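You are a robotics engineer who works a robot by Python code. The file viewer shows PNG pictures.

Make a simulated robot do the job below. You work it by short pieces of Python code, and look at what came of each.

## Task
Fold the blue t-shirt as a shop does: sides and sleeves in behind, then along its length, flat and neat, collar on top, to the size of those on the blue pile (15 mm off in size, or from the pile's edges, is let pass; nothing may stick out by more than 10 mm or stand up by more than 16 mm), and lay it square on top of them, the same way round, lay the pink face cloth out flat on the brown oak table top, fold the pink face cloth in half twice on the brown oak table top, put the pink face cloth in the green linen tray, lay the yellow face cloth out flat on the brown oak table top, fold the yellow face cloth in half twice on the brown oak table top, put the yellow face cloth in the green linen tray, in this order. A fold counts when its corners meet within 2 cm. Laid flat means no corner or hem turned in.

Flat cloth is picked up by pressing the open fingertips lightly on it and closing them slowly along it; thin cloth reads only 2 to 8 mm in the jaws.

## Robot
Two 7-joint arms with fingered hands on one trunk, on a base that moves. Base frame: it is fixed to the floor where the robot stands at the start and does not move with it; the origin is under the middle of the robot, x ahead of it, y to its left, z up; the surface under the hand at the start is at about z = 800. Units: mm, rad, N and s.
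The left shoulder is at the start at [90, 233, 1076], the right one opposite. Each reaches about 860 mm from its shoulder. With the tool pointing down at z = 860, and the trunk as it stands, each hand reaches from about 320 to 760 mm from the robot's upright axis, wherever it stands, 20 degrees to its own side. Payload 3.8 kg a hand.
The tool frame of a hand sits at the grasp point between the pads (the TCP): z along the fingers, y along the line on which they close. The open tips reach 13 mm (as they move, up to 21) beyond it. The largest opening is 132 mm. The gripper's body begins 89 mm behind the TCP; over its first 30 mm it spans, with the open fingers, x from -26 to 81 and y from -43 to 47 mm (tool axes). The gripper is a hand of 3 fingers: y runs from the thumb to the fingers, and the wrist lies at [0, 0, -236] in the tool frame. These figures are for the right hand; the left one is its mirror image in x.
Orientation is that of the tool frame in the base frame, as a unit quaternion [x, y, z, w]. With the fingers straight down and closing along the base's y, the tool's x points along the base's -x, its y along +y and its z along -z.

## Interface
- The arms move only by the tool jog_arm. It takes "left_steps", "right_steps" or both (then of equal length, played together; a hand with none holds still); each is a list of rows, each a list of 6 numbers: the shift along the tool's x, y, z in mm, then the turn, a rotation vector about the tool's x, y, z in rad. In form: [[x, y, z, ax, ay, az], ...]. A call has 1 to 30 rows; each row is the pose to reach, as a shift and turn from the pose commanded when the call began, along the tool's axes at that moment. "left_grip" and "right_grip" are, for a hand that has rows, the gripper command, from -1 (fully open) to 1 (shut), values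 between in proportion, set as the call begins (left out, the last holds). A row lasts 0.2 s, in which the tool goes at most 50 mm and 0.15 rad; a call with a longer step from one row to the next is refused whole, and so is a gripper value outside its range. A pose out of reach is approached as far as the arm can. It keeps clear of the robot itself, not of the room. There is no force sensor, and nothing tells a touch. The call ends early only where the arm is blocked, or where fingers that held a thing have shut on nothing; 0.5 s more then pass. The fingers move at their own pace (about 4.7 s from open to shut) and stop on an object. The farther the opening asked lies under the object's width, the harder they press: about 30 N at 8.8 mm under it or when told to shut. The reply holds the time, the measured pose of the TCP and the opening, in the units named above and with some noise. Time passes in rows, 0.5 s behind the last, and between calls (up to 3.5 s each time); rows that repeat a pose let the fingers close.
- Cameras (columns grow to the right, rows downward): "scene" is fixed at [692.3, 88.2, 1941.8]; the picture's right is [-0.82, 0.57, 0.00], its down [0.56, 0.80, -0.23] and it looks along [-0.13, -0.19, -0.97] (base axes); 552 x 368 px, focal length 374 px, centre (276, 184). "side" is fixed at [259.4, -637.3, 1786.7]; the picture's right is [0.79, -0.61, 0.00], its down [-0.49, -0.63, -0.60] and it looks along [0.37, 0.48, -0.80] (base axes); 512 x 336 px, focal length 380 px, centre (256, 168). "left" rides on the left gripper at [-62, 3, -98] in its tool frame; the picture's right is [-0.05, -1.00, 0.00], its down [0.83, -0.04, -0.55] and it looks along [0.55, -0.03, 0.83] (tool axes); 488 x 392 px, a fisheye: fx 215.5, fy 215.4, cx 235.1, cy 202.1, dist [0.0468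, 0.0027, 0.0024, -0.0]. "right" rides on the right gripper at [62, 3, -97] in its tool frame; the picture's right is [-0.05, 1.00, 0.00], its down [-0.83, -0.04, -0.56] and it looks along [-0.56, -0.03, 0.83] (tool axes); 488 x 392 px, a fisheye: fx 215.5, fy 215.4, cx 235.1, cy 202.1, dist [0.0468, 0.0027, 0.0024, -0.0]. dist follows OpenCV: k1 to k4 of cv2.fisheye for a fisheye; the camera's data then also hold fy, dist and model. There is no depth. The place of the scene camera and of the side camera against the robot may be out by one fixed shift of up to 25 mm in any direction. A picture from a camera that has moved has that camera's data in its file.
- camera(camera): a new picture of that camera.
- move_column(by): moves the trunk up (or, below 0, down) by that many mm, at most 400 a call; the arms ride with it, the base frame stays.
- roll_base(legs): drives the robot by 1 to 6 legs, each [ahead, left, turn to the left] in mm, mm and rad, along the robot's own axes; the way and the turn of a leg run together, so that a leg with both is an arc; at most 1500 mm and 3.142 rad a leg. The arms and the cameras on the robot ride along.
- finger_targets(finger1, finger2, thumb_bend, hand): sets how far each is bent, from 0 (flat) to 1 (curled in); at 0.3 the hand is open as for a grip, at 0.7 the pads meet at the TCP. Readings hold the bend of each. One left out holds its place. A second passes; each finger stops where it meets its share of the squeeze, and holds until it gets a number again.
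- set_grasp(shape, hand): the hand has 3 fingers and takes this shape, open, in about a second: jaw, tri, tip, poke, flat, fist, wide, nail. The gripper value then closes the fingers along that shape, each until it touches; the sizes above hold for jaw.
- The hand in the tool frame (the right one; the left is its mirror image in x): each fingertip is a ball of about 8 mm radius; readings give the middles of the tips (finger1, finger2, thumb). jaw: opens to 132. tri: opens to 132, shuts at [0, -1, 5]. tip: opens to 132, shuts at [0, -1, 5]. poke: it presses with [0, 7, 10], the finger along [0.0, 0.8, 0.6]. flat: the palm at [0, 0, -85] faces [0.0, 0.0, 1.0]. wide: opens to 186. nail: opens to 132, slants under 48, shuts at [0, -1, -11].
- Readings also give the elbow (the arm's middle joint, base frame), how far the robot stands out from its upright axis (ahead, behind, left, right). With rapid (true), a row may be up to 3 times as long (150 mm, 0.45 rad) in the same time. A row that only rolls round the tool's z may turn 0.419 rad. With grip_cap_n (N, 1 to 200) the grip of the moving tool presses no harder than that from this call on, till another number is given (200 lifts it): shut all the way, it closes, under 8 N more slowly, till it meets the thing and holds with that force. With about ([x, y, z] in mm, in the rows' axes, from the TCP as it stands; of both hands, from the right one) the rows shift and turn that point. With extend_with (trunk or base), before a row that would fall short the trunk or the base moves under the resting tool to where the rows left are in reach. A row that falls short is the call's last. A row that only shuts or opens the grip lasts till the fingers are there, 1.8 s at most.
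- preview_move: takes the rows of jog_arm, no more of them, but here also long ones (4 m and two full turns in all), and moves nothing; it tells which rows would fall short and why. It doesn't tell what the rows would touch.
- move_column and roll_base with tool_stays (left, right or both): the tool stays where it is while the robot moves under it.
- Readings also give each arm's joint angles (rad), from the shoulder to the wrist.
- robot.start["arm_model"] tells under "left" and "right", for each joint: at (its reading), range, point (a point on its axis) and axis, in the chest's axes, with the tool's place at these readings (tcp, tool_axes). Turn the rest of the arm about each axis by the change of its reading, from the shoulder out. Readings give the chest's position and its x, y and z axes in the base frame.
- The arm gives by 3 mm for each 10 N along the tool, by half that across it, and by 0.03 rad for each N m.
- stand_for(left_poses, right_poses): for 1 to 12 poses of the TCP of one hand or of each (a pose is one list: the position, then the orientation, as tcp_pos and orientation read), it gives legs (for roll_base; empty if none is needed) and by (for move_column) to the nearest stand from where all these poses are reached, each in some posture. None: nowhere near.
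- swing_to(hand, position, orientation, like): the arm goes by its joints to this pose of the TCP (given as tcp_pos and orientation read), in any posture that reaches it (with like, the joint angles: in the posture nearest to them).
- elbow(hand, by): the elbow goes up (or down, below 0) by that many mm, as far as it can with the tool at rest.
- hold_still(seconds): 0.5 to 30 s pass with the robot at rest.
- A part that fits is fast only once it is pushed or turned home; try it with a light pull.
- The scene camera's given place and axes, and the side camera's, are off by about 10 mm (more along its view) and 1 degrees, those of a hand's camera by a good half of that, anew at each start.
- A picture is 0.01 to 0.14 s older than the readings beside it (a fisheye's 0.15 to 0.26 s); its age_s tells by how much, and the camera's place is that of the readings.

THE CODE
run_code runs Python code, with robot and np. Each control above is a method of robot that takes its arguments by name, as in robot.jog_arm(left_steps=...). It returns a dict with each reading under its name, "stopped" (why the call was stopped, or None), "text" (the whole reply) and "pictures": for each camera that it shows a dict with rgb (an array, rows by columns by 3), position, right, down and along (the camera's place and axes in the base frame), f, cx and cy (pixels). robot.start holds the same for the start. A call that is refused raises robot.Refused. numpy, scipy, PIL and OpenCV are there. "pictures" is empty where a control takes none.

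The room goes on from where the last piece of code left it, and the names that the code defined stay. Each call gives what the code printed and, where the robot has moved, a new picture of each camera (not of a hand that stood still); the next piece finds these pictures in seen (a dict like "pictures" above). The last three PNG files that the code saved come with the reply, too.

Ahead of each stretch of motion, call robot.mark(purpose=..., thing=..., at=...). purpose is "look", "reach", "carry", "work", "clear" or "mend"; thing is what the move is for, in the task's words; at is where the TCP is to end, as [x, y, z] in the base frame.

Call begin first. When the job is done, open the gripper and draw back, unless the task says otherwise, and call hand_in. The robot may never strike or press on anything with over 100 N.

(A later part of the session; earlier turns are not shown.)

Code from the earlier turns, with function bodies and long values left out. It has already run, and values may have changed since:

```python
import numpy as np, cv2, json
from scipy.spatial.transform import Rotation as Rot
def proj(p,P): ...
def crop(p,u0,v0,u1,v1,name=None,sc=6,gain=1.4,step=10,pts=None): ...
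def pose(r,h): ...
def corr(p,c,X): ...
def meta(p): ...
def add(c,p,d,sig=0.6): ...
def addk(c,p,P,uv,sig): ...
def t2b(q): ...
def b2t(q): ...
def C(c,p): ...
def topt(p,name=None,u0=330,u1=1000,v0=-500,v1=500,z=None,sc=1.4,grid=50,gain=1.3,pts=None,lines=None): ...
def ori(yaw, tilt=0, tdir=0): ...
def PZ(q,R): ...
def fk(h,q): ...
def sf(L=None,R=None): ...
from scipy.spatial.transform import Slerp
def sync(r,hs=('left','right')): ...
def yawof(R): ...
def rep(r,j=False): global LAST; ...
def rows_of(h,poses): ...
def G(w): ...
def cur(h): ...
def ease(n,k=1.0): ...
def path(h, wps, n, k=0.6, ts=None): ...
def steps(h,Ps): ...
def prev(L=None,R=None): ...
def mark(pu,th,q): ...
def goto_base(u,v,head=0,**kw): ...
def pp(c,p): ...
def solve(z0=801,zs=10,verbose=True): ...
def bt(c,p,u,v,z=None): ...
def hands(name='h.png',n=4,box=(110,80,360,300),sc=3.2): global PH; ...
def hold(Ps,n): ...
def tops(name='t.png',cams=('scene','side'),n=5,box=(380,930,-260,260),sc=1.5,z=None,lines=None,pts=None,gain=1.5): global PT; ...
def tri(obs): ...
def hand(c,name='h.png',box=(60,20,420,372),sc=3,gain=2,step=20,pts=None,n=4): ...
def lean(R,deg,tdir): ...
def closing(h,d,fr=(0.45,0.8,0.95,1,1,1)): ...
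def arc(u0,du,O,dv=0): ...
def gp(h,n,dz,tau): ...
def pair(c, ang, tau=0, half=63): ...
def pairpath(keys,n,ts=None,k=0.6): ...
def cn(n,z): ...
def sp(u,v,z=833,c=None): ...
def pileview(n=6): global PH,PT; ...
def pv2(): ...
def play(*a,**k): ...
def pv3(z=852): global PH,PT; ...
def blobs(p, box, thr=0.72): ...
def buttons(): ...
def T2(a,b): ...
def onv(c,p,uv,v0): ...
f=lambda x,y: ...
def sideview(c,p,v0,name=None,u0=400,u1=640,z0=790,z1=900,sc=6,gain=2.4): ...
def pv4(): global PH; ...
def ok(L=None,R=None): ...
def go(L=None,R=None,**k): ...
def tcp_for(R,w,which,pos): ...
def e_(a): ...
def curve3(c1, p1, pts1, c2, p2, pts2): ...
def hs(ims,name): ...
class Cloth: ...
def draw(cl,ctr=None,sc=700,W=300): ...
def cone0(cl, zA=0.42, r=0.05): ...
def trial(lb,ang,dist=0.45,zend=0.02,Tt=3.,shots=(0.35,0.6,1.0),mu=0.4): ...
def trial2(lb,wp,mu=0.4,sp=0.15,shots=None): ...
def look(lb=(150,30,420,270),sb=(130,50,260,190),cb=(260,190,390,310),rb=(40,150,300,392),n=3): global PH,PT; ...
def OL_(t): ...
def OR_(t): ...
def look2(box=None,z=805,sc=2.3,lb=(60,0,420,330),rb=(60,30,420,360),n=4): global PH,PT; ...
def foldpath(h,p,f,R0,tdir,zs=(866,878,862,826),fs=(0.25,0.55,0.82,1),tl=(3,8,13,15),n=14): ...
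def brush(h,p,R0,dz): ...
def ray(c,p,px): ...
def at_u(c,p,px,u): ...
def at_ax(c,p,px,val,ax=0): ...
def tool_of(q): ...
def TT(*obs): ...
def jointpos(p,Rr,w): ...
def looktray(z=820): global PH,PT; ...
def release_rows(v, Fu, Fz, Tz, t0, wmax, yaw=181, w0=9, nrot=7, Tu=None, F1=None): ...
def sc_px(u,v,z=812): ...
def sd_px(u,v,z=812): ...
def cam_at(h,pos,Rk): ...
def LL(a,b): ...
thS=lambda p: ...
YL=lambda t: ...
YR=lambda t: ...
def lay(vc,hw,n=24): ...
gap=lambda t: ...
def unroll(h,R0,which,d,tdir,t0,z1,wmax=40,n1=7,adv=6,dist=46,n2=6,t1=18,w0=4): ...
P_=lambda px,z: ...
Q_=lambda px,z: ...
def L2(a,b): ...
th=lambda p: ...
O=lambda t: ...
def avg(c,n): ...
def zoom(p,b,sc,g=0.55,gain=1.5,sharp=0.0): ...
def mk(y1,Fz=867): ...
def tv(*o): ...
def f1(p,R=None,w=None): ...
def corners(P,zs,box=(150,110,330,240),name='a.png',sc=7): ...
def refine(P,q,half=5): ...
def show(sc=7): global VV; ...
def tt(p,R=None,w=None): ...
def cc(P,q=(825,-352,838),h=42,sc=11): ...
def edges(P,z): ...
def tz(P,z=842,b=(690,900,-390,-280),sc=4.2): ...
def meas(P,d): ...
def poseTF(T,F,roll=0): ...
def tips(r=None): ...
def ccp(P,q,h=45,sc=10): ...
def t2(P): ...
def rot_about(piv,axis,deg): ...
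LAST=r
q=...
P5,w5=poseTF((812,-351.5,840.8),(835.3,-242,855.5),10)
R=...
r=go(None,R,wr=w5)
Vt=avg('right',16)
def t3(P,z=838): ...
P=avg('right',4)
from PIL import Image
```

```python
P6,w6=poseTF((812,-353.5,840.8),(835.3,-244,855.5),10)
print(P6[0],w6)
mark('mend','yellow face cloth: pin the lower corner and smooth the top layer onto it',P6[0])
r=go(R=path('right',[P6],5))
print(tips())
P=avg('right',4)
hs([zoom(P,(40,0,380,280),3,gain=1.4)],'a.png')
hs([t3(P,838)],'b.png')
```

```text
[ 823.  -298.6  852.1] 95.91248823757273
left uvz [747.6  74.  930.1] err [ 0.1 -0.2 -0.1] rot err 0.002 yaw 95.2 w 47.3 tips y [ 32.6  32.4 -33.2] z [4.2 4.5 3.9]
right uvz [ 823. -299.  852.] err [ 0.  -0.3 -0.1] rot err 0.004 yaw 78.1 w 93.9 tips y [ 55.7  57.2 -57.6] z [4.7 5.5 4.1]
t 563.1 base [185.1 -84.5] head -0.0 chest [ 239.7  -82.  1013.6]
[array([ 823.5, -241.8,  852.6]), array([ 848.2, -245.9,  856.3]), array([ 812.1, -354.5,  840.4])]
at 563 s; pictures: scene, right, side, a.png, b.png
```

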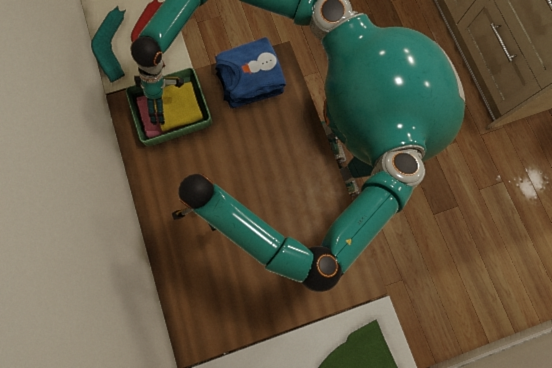

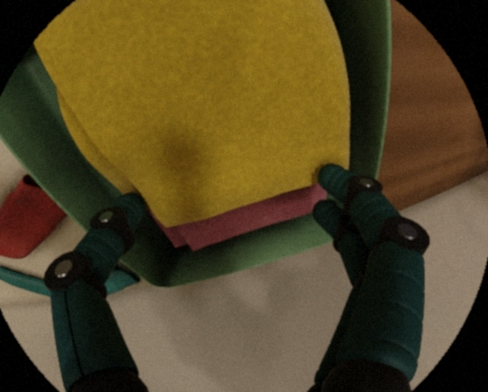

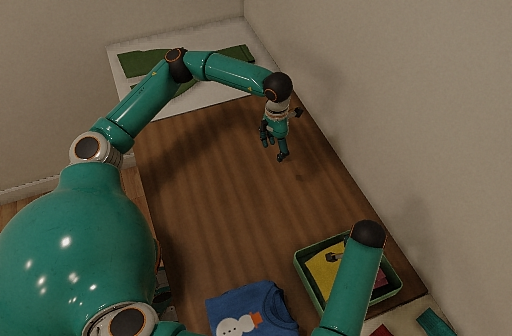

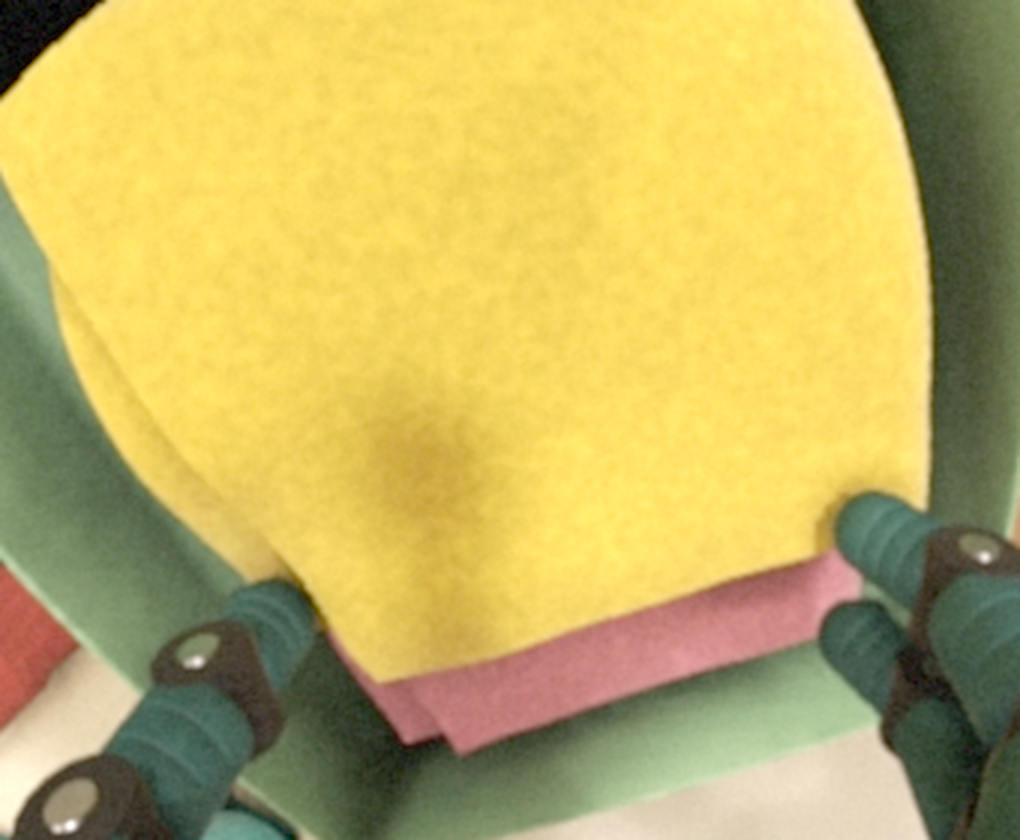

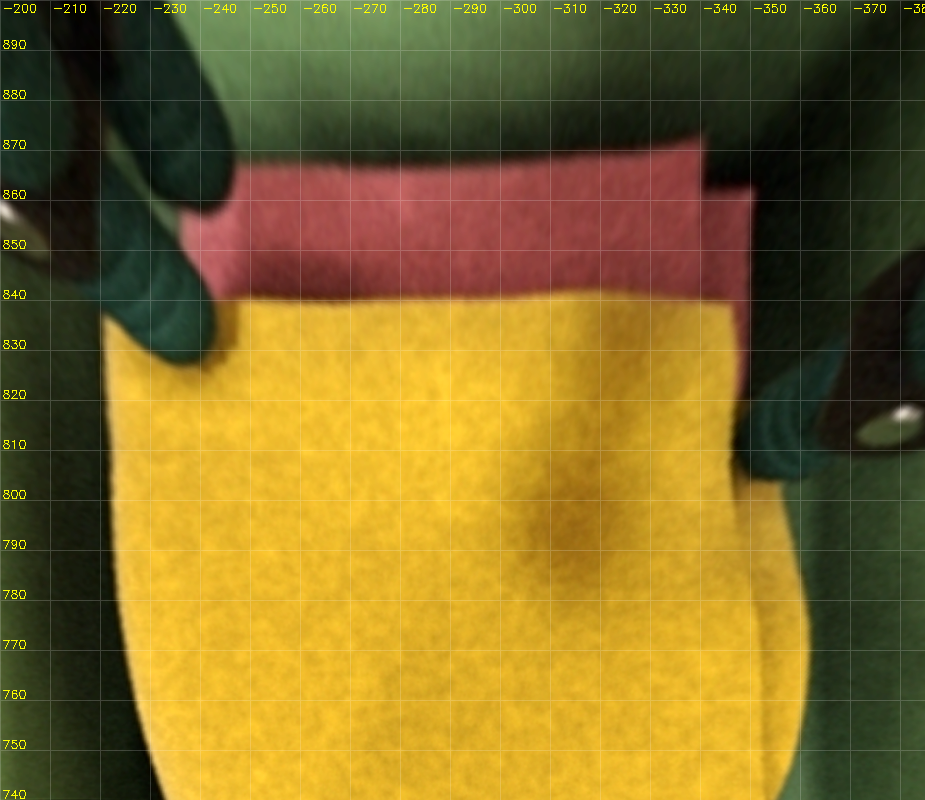

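```python
r=robot.finger_targets(finger1=0.55,hand='right')
print(r['text'][:900])
try:
    LAST=r
    print(tips(r))
except Exception as e: print(e)
P=avg('right',4)
hs([zoom(P,(40,0,380,280),3,gain=1.4)],'a.png')
hs([t3(P,838)],'b.png')
```

```text
t: 564.1
left_tcp_pos: [739.3, -133.7, 930.1]
left_orientation: [0.093, 0.996, -0.001, -0.001]
left_grip_width: 47.3
left_shape: tri
left_bend: [0.55, 0.55, 0.56]
left_fingertips: [[-12.2, 32.6, 4.2], [12.3, 32.4, 4.5], [0.1, -33.2, 3.9]]
left_joint angles: [2.3, 1.089, -1.368, 1.529, -1.285, 1.705, -0.511]
left_elbow: [619.0, 135.9, 1118.0]
right_tcp_pos: [709.6, -512.9, 852.1]
right_orientation: [0.244, 0.964, 0.043, 0.099]
right_grip_width: 77.1
right_shape: fingers
right_bend: [0.54, 0.41, 0.42]
right_fingertips: [[11.9, 34.5, 5.9], [-13.0, 57.2, 5.5], [0.0, -57.6, 4.1]]
right_joint angles: [2.011, 1.189, -1.234, 1.499, 1.607, -1.447, -0.572]
right_elbow: [385.9, -638.0, 1056.1]
trunk travel left (down, up): [-313.0, 169.0]
robot x, y, heading: [154.9, -132.0, -0.278]
stands out: [670.0, 290.0, 450.0, 500.0]
chest position: [208.1, -144.5, 1013.6]
chest axes: [[0.818, -0.2331, -0.525
[array([ 819.7, -262.2,  848.8]), array([ 848.2, -245.8,  856.4]), array([ 812. , -354.4,  840.5])]
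at 564 s; pictures: scene, right, side, a.png, b.png
```

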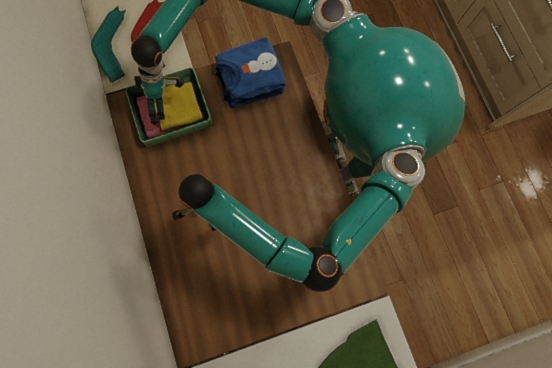

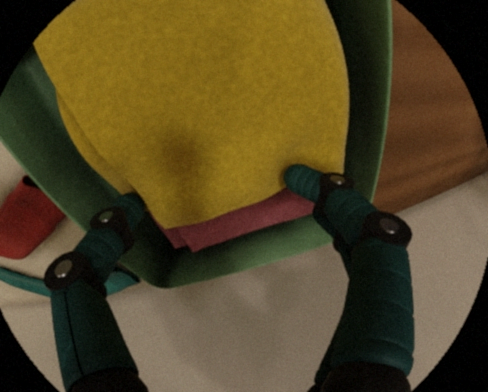

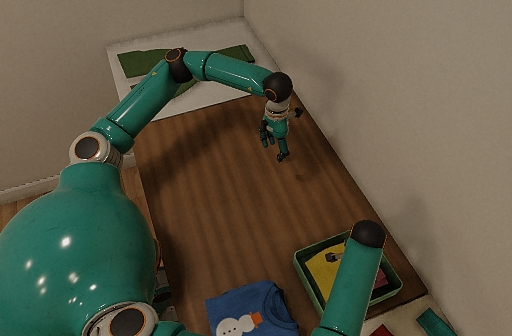

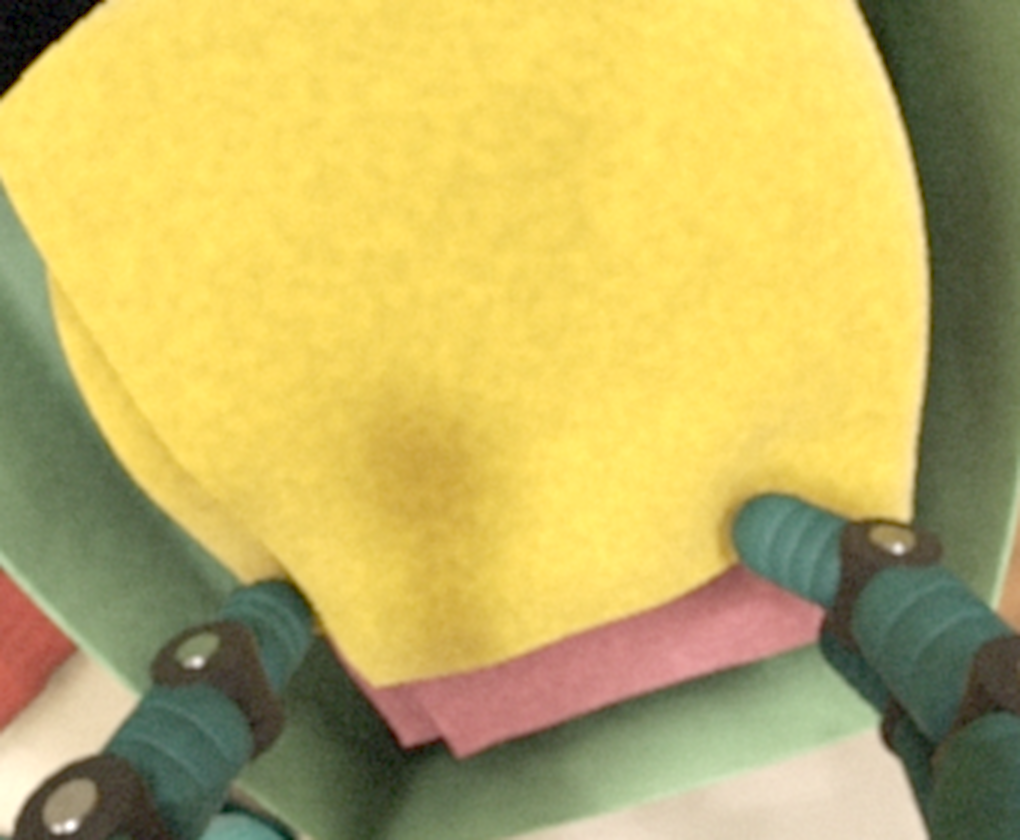

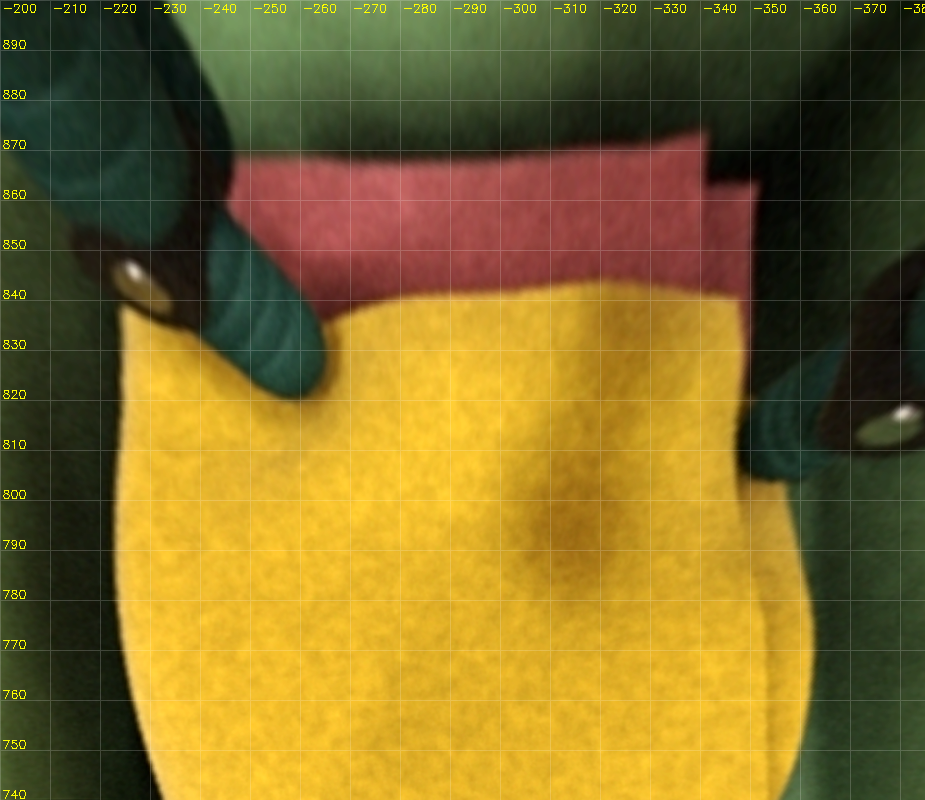

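```python
r=robot.finger_targets(finger1=0.68,hand='right')
LAST=r
print(tips(r),r['right_bend'])
P=avg('right',4)
hs([zoom(P,(40,0,380,280),3,gain=1.4)],'a.png')
hs([t3(P,838)],'b.png')
```

```text
[array([ 816.7, -278.3,  846.6]), array([ 848.2, -245.8,  856.4]), array([ 812. , -354.4,  840.5])] [0.64, 0.41, 0.43]
at 566 s; pictures: scene, right, side, a.png, b.png
```

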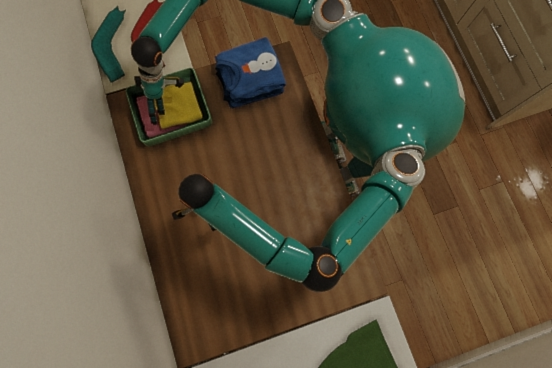

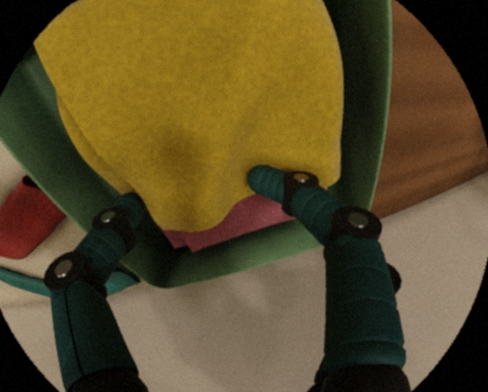

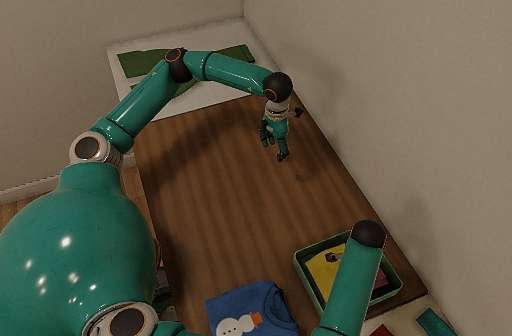

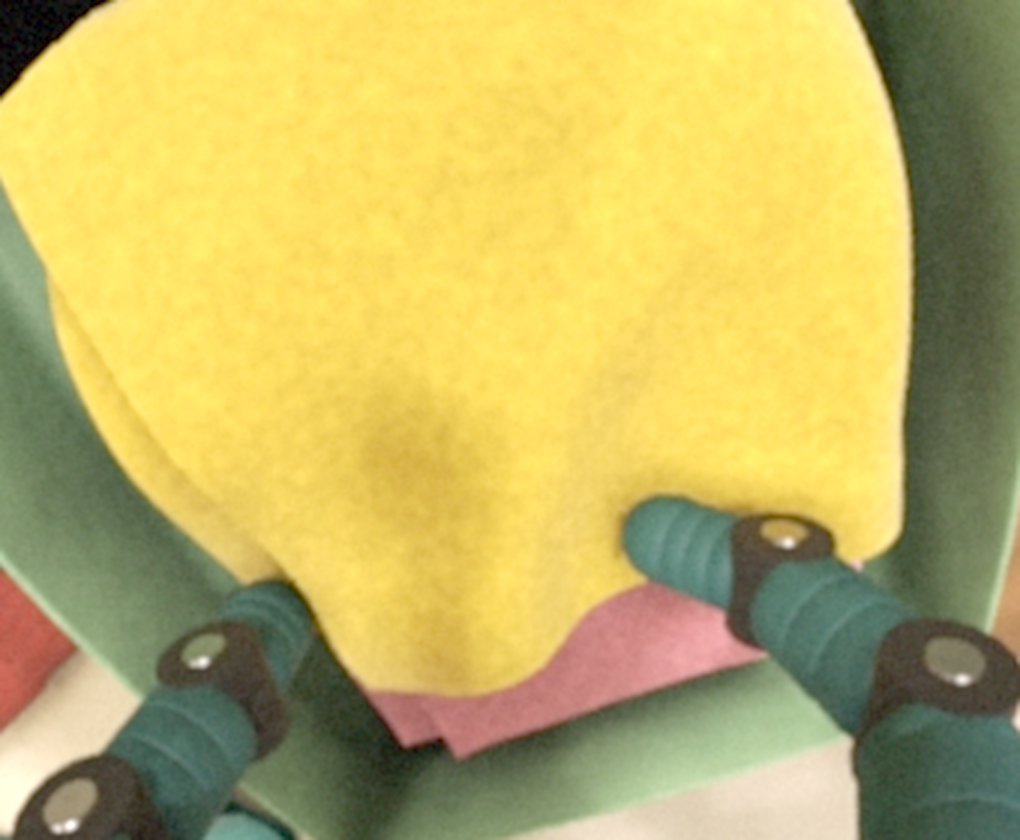

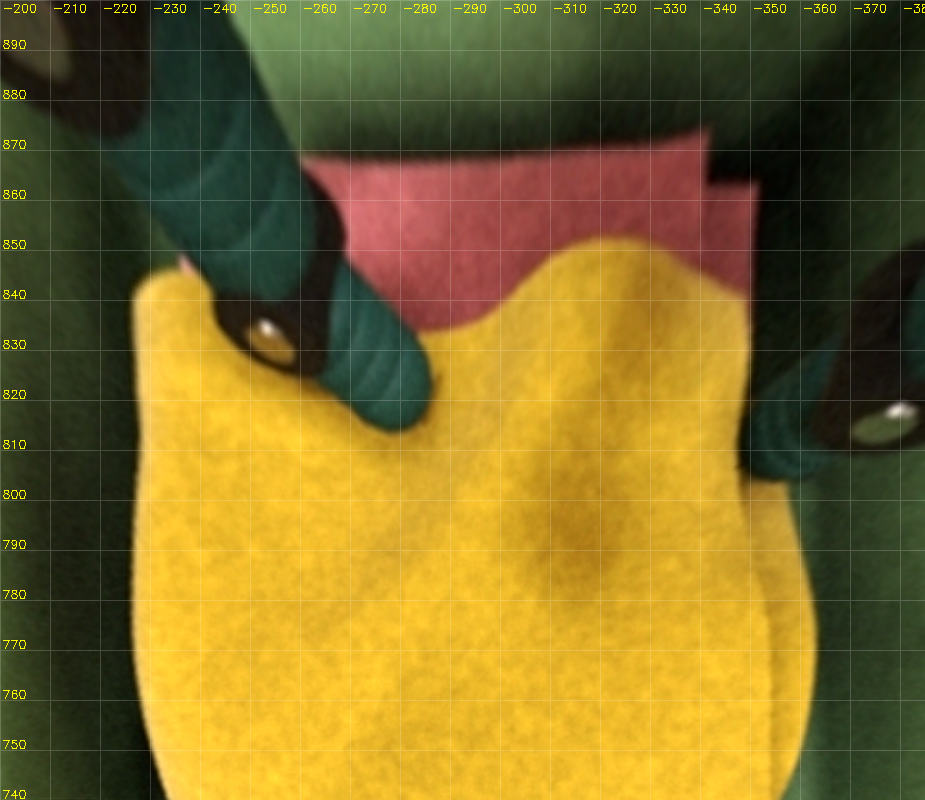

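```python
F1=np.array([816.7,-278.3,846.6]); T=np.array([812.,-354.4,840.5])
d=T-F1; ax=np.cross(d,[0,0,1.]); ax/=np.linalg.norm(ax)
print(Rot.from_rotvec(ax*np.radians(11)).apply(d)+F1, Rot.from_rotvec(ax*np.radians(11)).apply(np.array([848.2,-245.8,856.4])-F1)+F1)
Rr=[rot_about(F1,ax,a) for a in 11*np.clip(ease(5,0.6),0,1)]
mark('mend','yellow face cloth: let the top layer run out to its corner',Rr[-1][0])
r=go(R=Rr)
print(tips())
P=avg('right',4)
hs([zoom(P,(40,0,380,280),3,gain=1.4)],'a.png')
hs([t3(P,838)],'b.png')
```

```text
[ 812.  -354.2  855.2] [ 848.3 -244.6  849.7]
left uvz [747.6  73.8 930.1] err [-0.  -0.3 -0.1] rot err 0.002 yaw 95.2 w 47.3 tips y [ 32.6  32.4 -33.2] z [4.2 4.5 3.9]
right uvz [ 823.  -297.6  855.6] err [-0.  -0.4 -0.2] rot err 0.006 yaw 77.7 w 55.3 tips y [ 12.2  57.2 -57.6] z [6.7 5.5 4.1]
t 567.0 base [185.1 -84.5] head -0.0 chest [ 239.7  -82.  1013.6]
[array([ 815.1, -284. ,  845.8]), array([ 848.7, -244.9,  849.4]), array([ 811.6, -354.2,  855.1])]
at 567 s; pictures: scene, right, side, a.png, b.png
```

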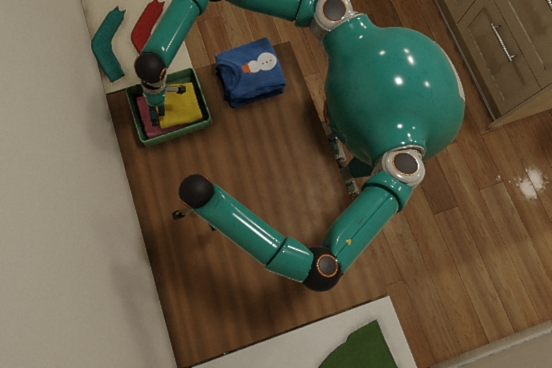

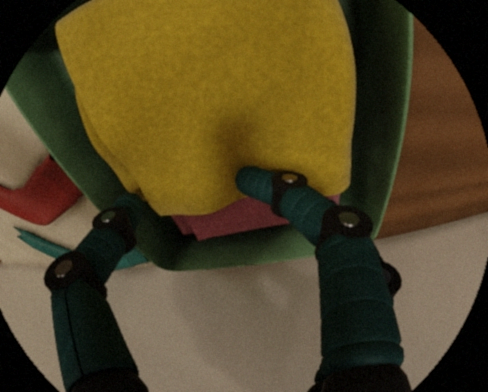

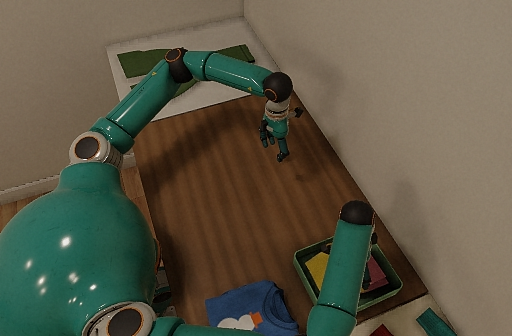

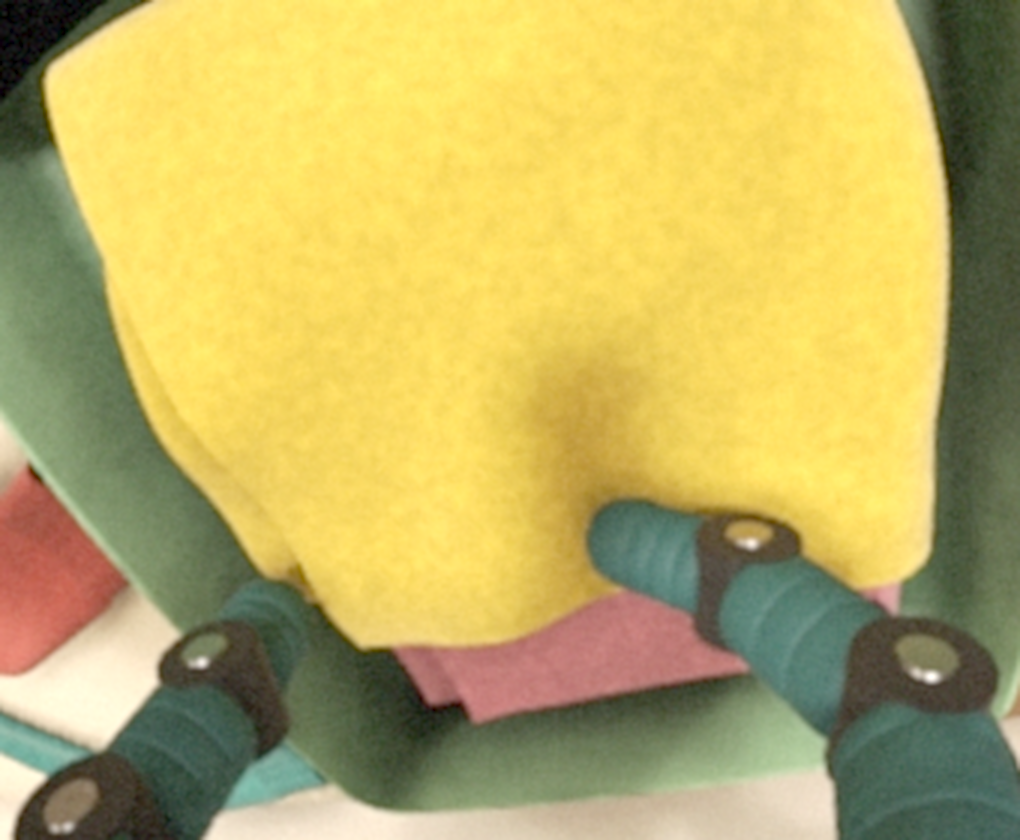

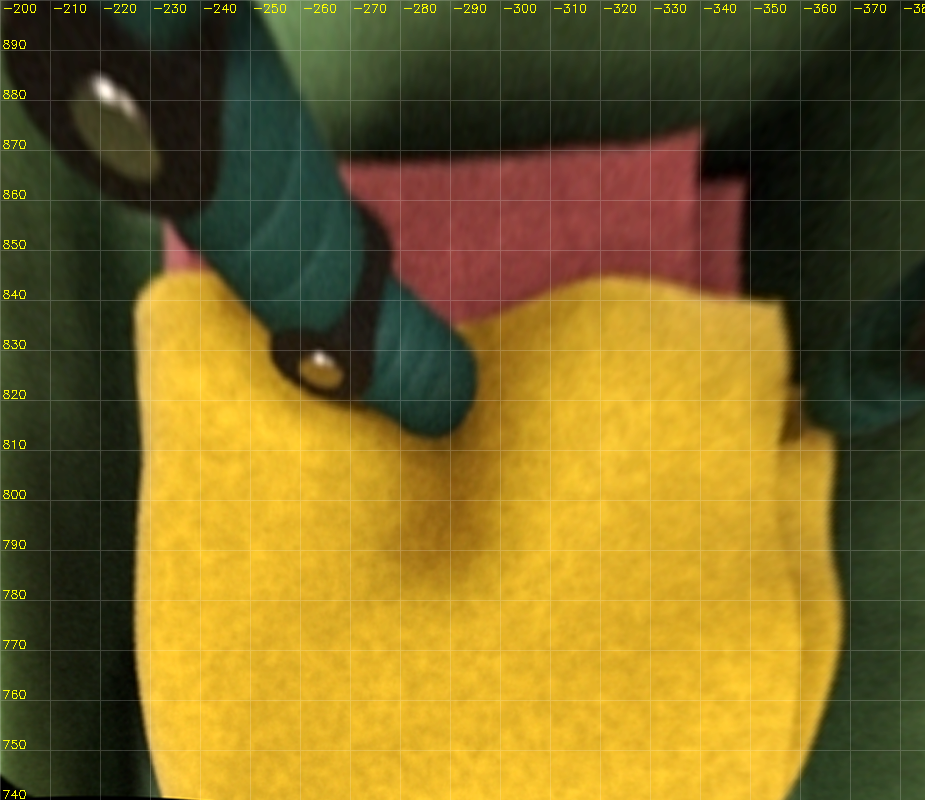

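```python
p0,R0=cur('right')
mark('clear','yellow face cloth',p0+[0,-8,26])
r=go(R=path('right',[(p0+[0,0,14],None),(p0+[0,-8,26],P6[1])],6))
r=robot.finger_targets(finger1=0.36,finger2=0.36,thumb_bend=0.36,hand='right'); LAST=r
print(tips())
P=avg('right',6)
hs([zoom(P,(110,140,230,240),9,sharp=0.6)],'a.png')
hs([t3(P,838)],'b.png')
```

```text
left uvz [747.6  74.  930. ] err [ 0.1 -0.2 -0.2] rot err 0.000 yaw 95.2 w 47.3 tips y [ 32.6  32.4 -33.2] z [4.2 4.5 3.9]
right uvz [ 823.5 -305.5  882.3] err [ 0.4 -0.3  0.5] rot err 0.000 yaw 78.0 w 55.3 tips y [ 12.2  57.2 -57.6] z [6.7 5.5 4.1]
t 568.4 base [185.1 -84.5] head -0.0 chest [ 240.2  -81.8 1011.9]
[array([ 822.2, -262.1,  876.2]), array([ 848.9, -245.2,  886.8]), array([ 810.1, -370.4,  869.5])]
at 570 s; pictures: scene, right, side, a.png, b.png
```

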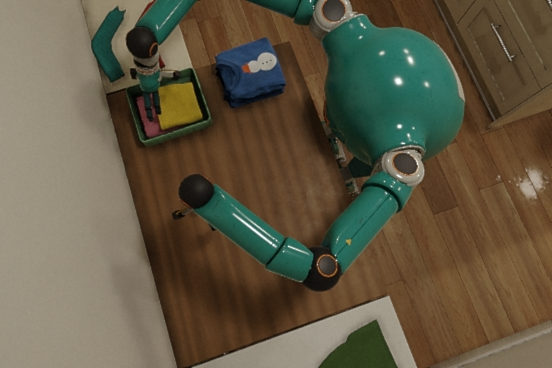

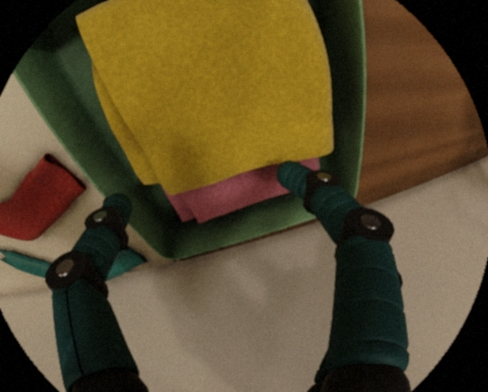

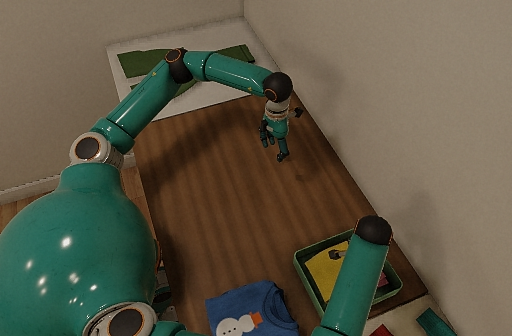

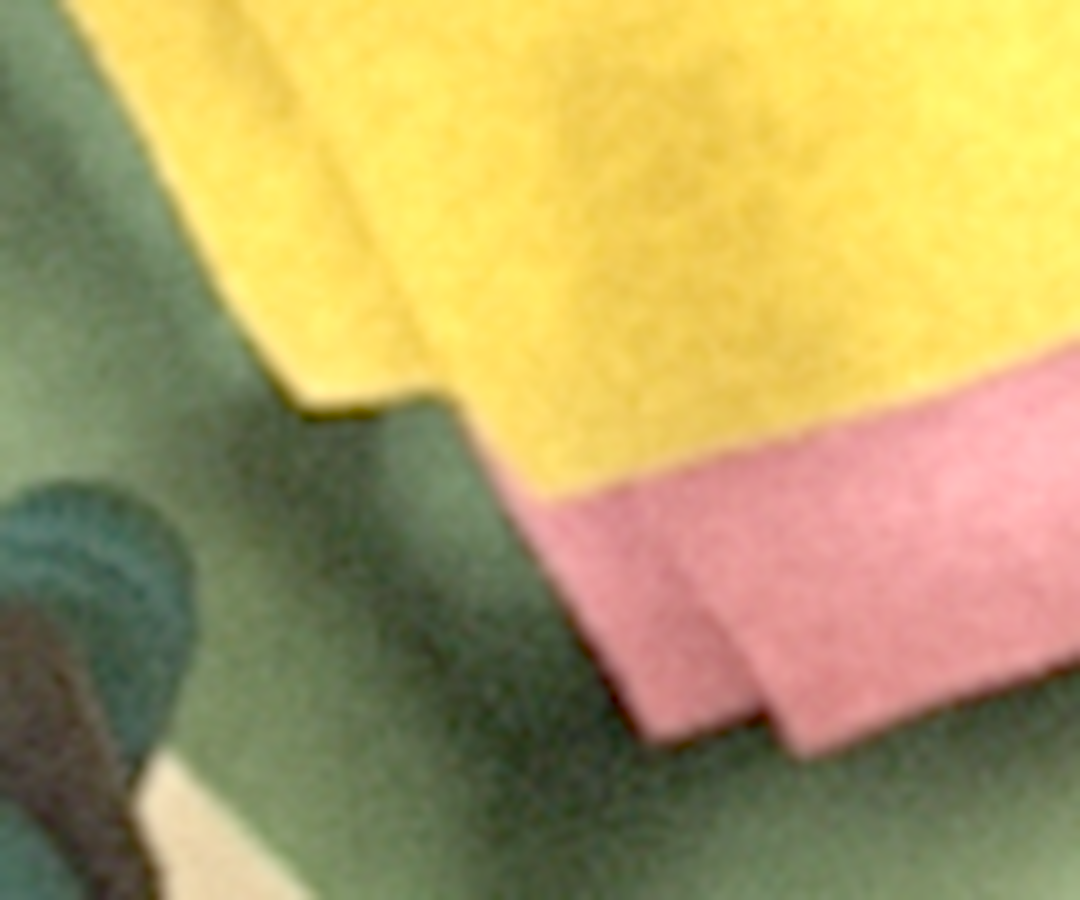

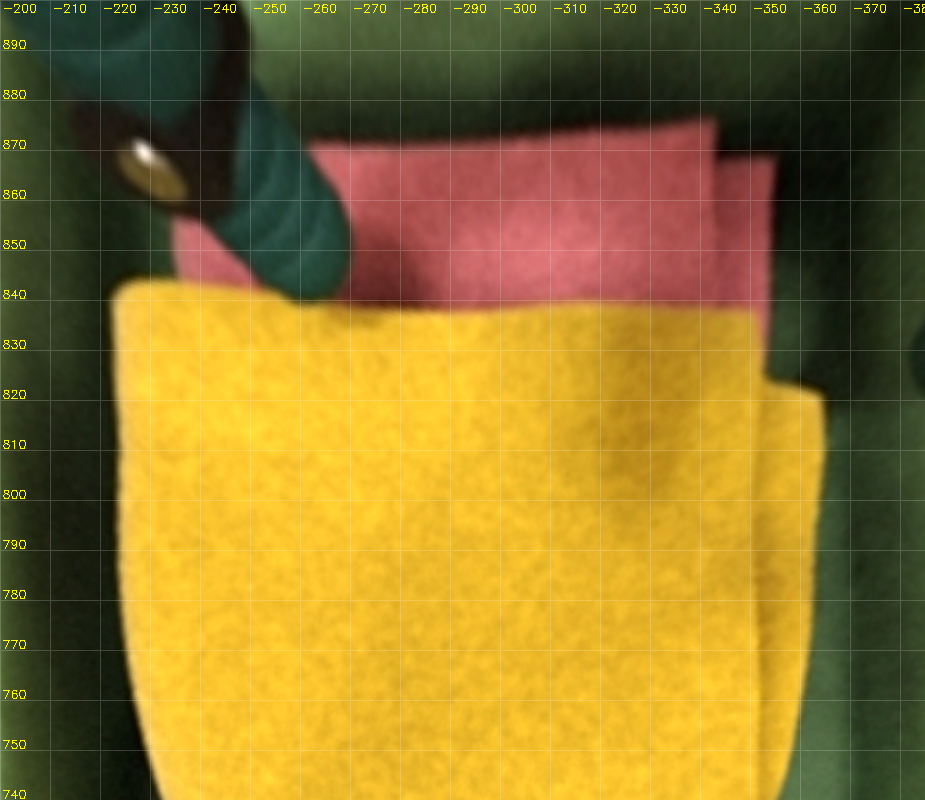

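```python
Pa=P
q=meas(P,{'A':((143.9,185.8),835.6),'B':((170.6,195.9),840.6),'pA':((182.2,222.8),817),'pB':((199.2,224.2),825)})
for zA in (830,833,836,839):
    meas(P,{'A':((143.9,185.8),zA),'B':((170.6,195.9),840.6)})
print(b2t(P['position']))
```

```text
A [ 823.1 -366.1  835.6] {'B': (21.0, 21.5)}
B [ 836.1 -349.7  840.6] {}
pA [ 889.9 -365.8  817. ] {'pB': (17.9, 19.6)}
pB [ 890.3 -347.9  825. ] {}
A [ 826.5 -369.3  830. ] {'B': (21.8, 24.2)}
B [ 836.1 -349.7  840.6] {}
A [ 824.7 -367.6  833. ] {'B': (21.2, 22.5)}
B [ 836.1 -349.7  840.6] {}
A [ 822.8 -365.9  836. ] {'B': (20.9, 21.4)}
B [ 836.1 -349.7  840.6] {}
A [ 821.  -364.2  839. ] {'B': (20.9, 21.0)}
B [ 836.1 -349.7  840.6] {}
[ 744.4 -297.3  966.2]
at 570 s; pictures: none, as the robot has not moved
```

```python
import linecache, re
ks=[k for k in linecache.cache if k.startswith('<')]
print(len(ks),ks[:3],ks[-3:])
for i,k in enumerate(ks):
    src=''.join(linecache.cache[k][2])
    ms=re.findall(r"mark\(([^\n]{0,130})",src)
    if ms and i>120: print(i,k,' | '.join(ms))
```

```text
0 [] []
at 570 s; pictures: none, as the robot has not moved
```

```python
print(meas.__code__.co_filename, go.__code__.co_filename, poseTF.__code__.co_filename)
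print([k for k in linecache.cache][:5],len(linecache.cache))
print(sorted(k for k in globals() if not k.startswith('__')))
```

```text
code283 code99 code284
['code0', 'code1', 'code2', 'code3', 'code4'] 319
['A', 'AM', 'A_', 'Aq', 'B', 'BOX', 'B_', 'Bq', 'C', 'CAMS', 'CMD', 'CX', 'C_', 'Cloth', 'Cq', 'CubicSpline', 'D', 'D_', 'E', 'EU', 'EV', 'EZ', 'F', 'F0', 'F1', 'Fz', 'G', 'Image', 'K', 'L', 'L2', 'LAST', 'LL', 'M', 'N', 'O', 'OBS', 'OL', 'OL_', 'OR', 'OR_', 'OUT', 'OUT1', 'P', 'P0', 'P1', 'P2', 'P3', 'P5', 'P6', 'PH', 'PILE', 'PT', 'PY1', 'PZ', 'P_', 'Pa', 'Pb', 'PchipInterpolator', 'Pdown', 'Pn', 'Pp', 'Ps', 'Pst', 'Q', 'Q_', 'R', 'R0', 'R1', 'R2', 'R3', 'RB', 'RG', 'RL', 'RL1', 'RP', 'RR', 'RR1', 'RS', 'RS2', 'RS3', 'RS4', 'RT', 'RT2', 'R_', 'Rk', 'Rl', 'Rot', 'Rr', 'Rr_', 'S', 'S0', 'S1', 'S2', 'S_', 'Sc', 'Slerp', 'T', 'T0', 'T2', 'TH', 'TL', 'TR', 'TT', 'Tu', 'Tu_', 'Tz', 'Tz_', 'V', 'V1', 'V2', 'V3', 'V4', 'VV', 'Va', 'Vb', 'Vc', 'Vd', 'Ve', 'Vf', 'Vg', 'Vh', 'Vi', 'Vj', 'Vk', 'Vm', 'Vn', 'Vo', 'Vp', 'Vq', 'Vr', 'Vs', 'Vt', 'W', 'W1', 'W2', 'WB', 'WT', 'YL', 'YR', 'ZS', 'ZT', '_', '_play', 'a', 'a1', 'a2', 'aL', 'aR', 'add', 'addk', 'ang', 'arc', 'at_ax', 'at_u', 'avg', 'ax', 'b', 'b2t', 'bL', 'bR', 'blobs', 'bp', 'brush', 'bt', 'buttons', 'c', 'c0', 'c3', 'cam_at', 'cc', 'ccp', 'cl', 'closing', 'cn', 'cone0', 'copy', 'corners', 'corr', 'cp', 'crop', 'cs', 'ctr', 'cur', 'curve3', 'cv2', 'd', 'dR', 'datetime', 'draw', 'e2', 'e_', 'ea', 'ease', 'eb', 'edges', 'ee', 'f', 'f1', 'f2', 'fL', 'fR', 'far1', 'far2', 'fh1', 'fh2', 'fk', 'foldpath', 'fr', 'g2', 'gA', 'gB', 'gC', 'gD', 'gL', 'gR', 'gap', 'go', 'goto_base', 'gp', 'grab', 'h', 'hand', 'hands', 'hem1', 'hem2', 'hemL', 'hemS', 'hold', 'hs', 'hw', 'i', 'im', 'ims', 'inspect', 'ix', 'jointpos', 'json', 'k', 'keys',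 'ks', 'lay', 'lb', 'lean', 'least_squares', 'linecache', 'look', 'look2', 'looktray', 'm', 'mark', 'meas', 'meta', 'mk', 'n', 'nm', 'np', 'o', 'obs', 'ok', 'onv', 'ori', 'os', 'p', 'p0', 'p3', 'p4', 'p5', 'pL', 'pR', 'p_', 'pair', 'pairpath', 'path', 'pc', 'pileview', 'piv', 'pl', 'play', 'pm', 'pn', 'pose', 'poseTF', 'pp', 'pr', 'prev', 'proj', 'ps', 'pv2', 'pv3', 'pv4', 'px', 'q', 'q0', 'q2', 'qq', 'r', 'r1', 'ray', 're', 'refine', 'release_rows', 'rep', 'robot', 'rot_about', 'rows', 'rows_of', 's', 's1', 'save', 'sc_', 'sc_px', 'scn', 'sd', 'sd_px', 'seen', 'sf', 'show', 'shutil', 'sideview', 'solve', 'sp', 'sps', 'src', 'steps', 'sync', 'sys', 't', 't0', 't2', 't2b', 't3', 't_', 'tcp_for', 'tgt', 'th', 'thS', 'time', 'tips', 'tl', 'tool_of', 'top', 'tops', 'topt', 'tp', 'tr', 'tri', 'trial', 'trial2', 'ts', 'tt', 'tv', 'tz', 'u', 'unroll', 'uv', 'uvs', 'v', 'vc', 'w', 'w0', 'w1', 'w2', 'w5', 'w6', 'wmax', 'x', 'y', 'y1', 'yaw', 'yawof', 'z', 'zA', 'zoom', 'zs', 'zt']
at 570 s; pictures: none, as the robot has not moved
```

```python
ks=sorted([k for k in linecache.cache if re.fullmatch(r'code\d+',k)],key=lambda s:int(s[4:]))
print(len(ks))
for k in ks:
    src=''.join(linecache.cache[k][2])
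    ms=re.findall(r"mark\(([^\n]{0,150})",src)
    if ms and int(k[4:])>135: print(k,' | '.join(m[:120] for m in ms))
```

```text
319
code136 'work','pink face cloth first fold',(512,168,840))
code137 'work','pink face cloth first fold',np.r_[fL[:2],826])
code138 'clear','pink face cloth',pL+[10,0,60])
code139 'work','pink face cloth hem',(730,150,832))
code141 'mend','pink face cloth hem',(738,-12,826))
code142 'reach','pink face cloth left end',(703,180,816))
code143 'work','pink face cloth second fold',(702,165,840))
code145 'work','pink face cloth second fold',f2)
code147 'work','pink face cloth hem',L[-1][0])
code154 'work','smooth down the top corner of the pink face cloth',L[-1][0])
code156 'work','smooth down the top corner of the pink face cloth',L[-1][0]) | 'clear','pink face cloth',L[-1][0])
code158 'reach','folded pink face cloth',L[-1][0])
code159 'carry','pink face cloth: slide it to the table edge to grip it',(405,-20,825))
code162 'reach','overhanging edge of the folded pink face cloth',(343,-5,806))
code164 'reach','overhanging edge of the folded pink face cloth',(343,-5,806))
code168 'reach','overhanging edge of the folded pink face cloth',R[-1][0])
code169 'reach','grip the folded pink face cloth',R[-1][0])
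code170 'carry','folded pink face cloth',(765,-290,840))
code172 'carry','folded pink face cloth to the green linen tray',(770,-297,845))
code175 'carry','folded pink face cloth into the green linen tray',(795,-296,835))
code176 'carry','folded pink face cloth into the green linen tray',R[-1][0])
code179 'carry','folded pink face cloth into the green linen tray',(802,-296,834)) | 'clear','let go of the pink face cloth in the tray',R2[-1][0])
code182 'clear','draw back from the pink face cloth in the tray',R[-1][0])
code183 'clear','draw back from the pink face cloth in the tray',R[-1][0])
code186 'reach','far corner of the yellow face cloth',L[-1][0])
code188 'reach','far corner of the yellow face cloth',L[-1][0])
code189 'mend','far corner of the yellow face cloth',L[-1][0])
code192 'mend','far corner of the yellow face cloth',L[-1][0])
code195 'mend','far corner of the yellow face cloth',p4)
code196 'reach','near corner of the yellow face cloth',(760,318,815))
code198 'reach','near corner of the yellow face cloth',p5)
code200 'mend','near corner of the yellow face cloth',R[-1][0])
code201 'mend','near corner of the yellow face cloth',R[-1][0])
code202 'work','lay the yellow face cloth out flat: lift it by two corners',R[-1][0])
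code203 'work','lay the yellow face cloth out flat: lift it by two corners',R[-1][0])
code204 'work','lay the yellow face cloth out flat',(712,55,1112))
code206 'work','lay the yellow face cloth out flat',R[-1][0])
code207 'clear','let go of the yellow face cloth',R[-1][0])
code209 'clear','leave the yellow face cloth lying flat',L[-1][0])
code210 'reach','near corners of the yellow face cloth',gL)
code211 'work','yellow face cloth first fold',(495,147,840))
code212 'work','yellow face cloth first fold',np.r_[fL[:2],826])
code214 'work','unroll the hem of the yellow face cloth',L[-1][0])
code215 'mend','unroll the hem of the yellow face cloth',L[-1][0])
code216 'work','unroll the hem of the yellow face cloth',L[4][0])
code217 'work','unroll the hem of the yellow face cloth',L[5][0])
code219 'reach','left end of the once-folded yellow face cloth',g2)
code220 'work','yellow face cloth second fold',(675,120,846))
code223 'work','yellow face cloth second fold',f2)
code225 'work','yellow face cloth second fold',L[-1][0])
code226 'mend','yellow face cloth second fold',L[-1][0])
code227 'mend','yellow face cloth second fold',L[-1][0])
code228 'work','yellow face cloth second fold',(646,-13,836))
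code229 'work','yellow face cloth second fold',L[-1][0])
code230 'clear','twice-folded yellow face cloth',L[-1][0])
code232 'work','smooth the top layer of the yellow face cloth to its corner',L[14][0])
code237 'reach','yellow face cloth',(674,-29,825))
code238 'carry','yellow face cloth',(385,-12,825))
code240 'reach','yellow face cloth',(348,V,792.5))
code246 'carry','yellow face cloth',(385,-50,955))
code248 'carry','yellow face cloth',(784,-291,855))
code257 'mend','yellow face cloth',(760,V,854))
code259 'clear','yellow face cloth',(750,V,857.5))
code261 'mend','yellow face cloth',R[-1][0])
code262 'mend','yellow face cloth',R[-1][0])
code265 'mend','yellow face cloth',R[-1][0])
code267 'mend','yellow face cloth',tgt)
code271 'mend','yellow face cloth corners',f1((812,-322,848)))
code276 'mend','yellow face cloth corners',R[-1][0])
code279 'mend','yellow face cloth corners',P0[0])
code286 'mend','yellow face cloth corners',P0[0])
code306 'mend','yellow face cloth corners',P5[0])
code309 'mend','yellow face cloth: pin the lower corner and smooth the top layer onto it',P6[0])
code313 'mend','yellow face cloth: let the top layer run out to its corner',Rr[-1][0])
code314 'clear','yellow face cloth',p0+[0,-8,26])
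at 570 s; pictures: none, as the robot has not moved
```

```python
Pa=avg('right',30)
def yel(P,u0=805,u1=850,v0=-378,v1=-335,z=838,sc=20):
    p=C('right',P); H=int((u1-u0)*sc); W=int((v1-v0)*sc)
    X,Y=np.meshgrid(u1-np.arange(H)/sc,v1-np.arange(W)/sc,indexing='ij')
    uv=proj(p,t2b(np.stack([X,Y,np.full_like(X,z)],-1))).astype(np.float32)
    im=cv2.remap(P['f32'],uv[...,0]-0.5,uv[...,1]-0.5,cv2.INTER_CUBIC)
    g=im[...,1]-im[...,2]
    g=np.clip((g-np.percentile(g,2))/(np.percentile(g,90)-np.percentile(g,2)),0,1.2)
    o=np.clip(im*1.7,0,255).astype(np.uint8).copy()
    cs,_=cv2.findContours((g>0.5).astype(np.uint8),cv2.RETR_LIST,cv2.CHAIN_APPROX_NONE); cv2.drawContours(o,cs,-1,(0,0,255),1)
    for x in range(int(np.ceil(u0/5)*5),u1+1,5):
        y=int((u1-x)*sc); cv2.line(o,(0,y),(W,y),(255,255,255) if x%10==0 else (150,150,150),1); cv2.putText(o,str(x),(2,y-2),0,0.45,(0,255,255),1)
    for x in range(int(np.ceil(v0/5)*5),v1+1,5):
        y=int((v1-x)*sc); cv2.line(o,(y,0),(y,H),(255,255,255) if x%10==0 else (150,150,150),1); cv2.putText(o,str(x),(y+2,12),0,0.45,(0,255,255),1)
    return o
hs([yel(Pa,z=840.6),yel(Pa,z=835.6)],'a.png')
hs([yel(Vt,z=840.6),yel(Vt,z=835.6)],'b.png')
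```

```text
at 570 s; pictures: a.png, b.png
```

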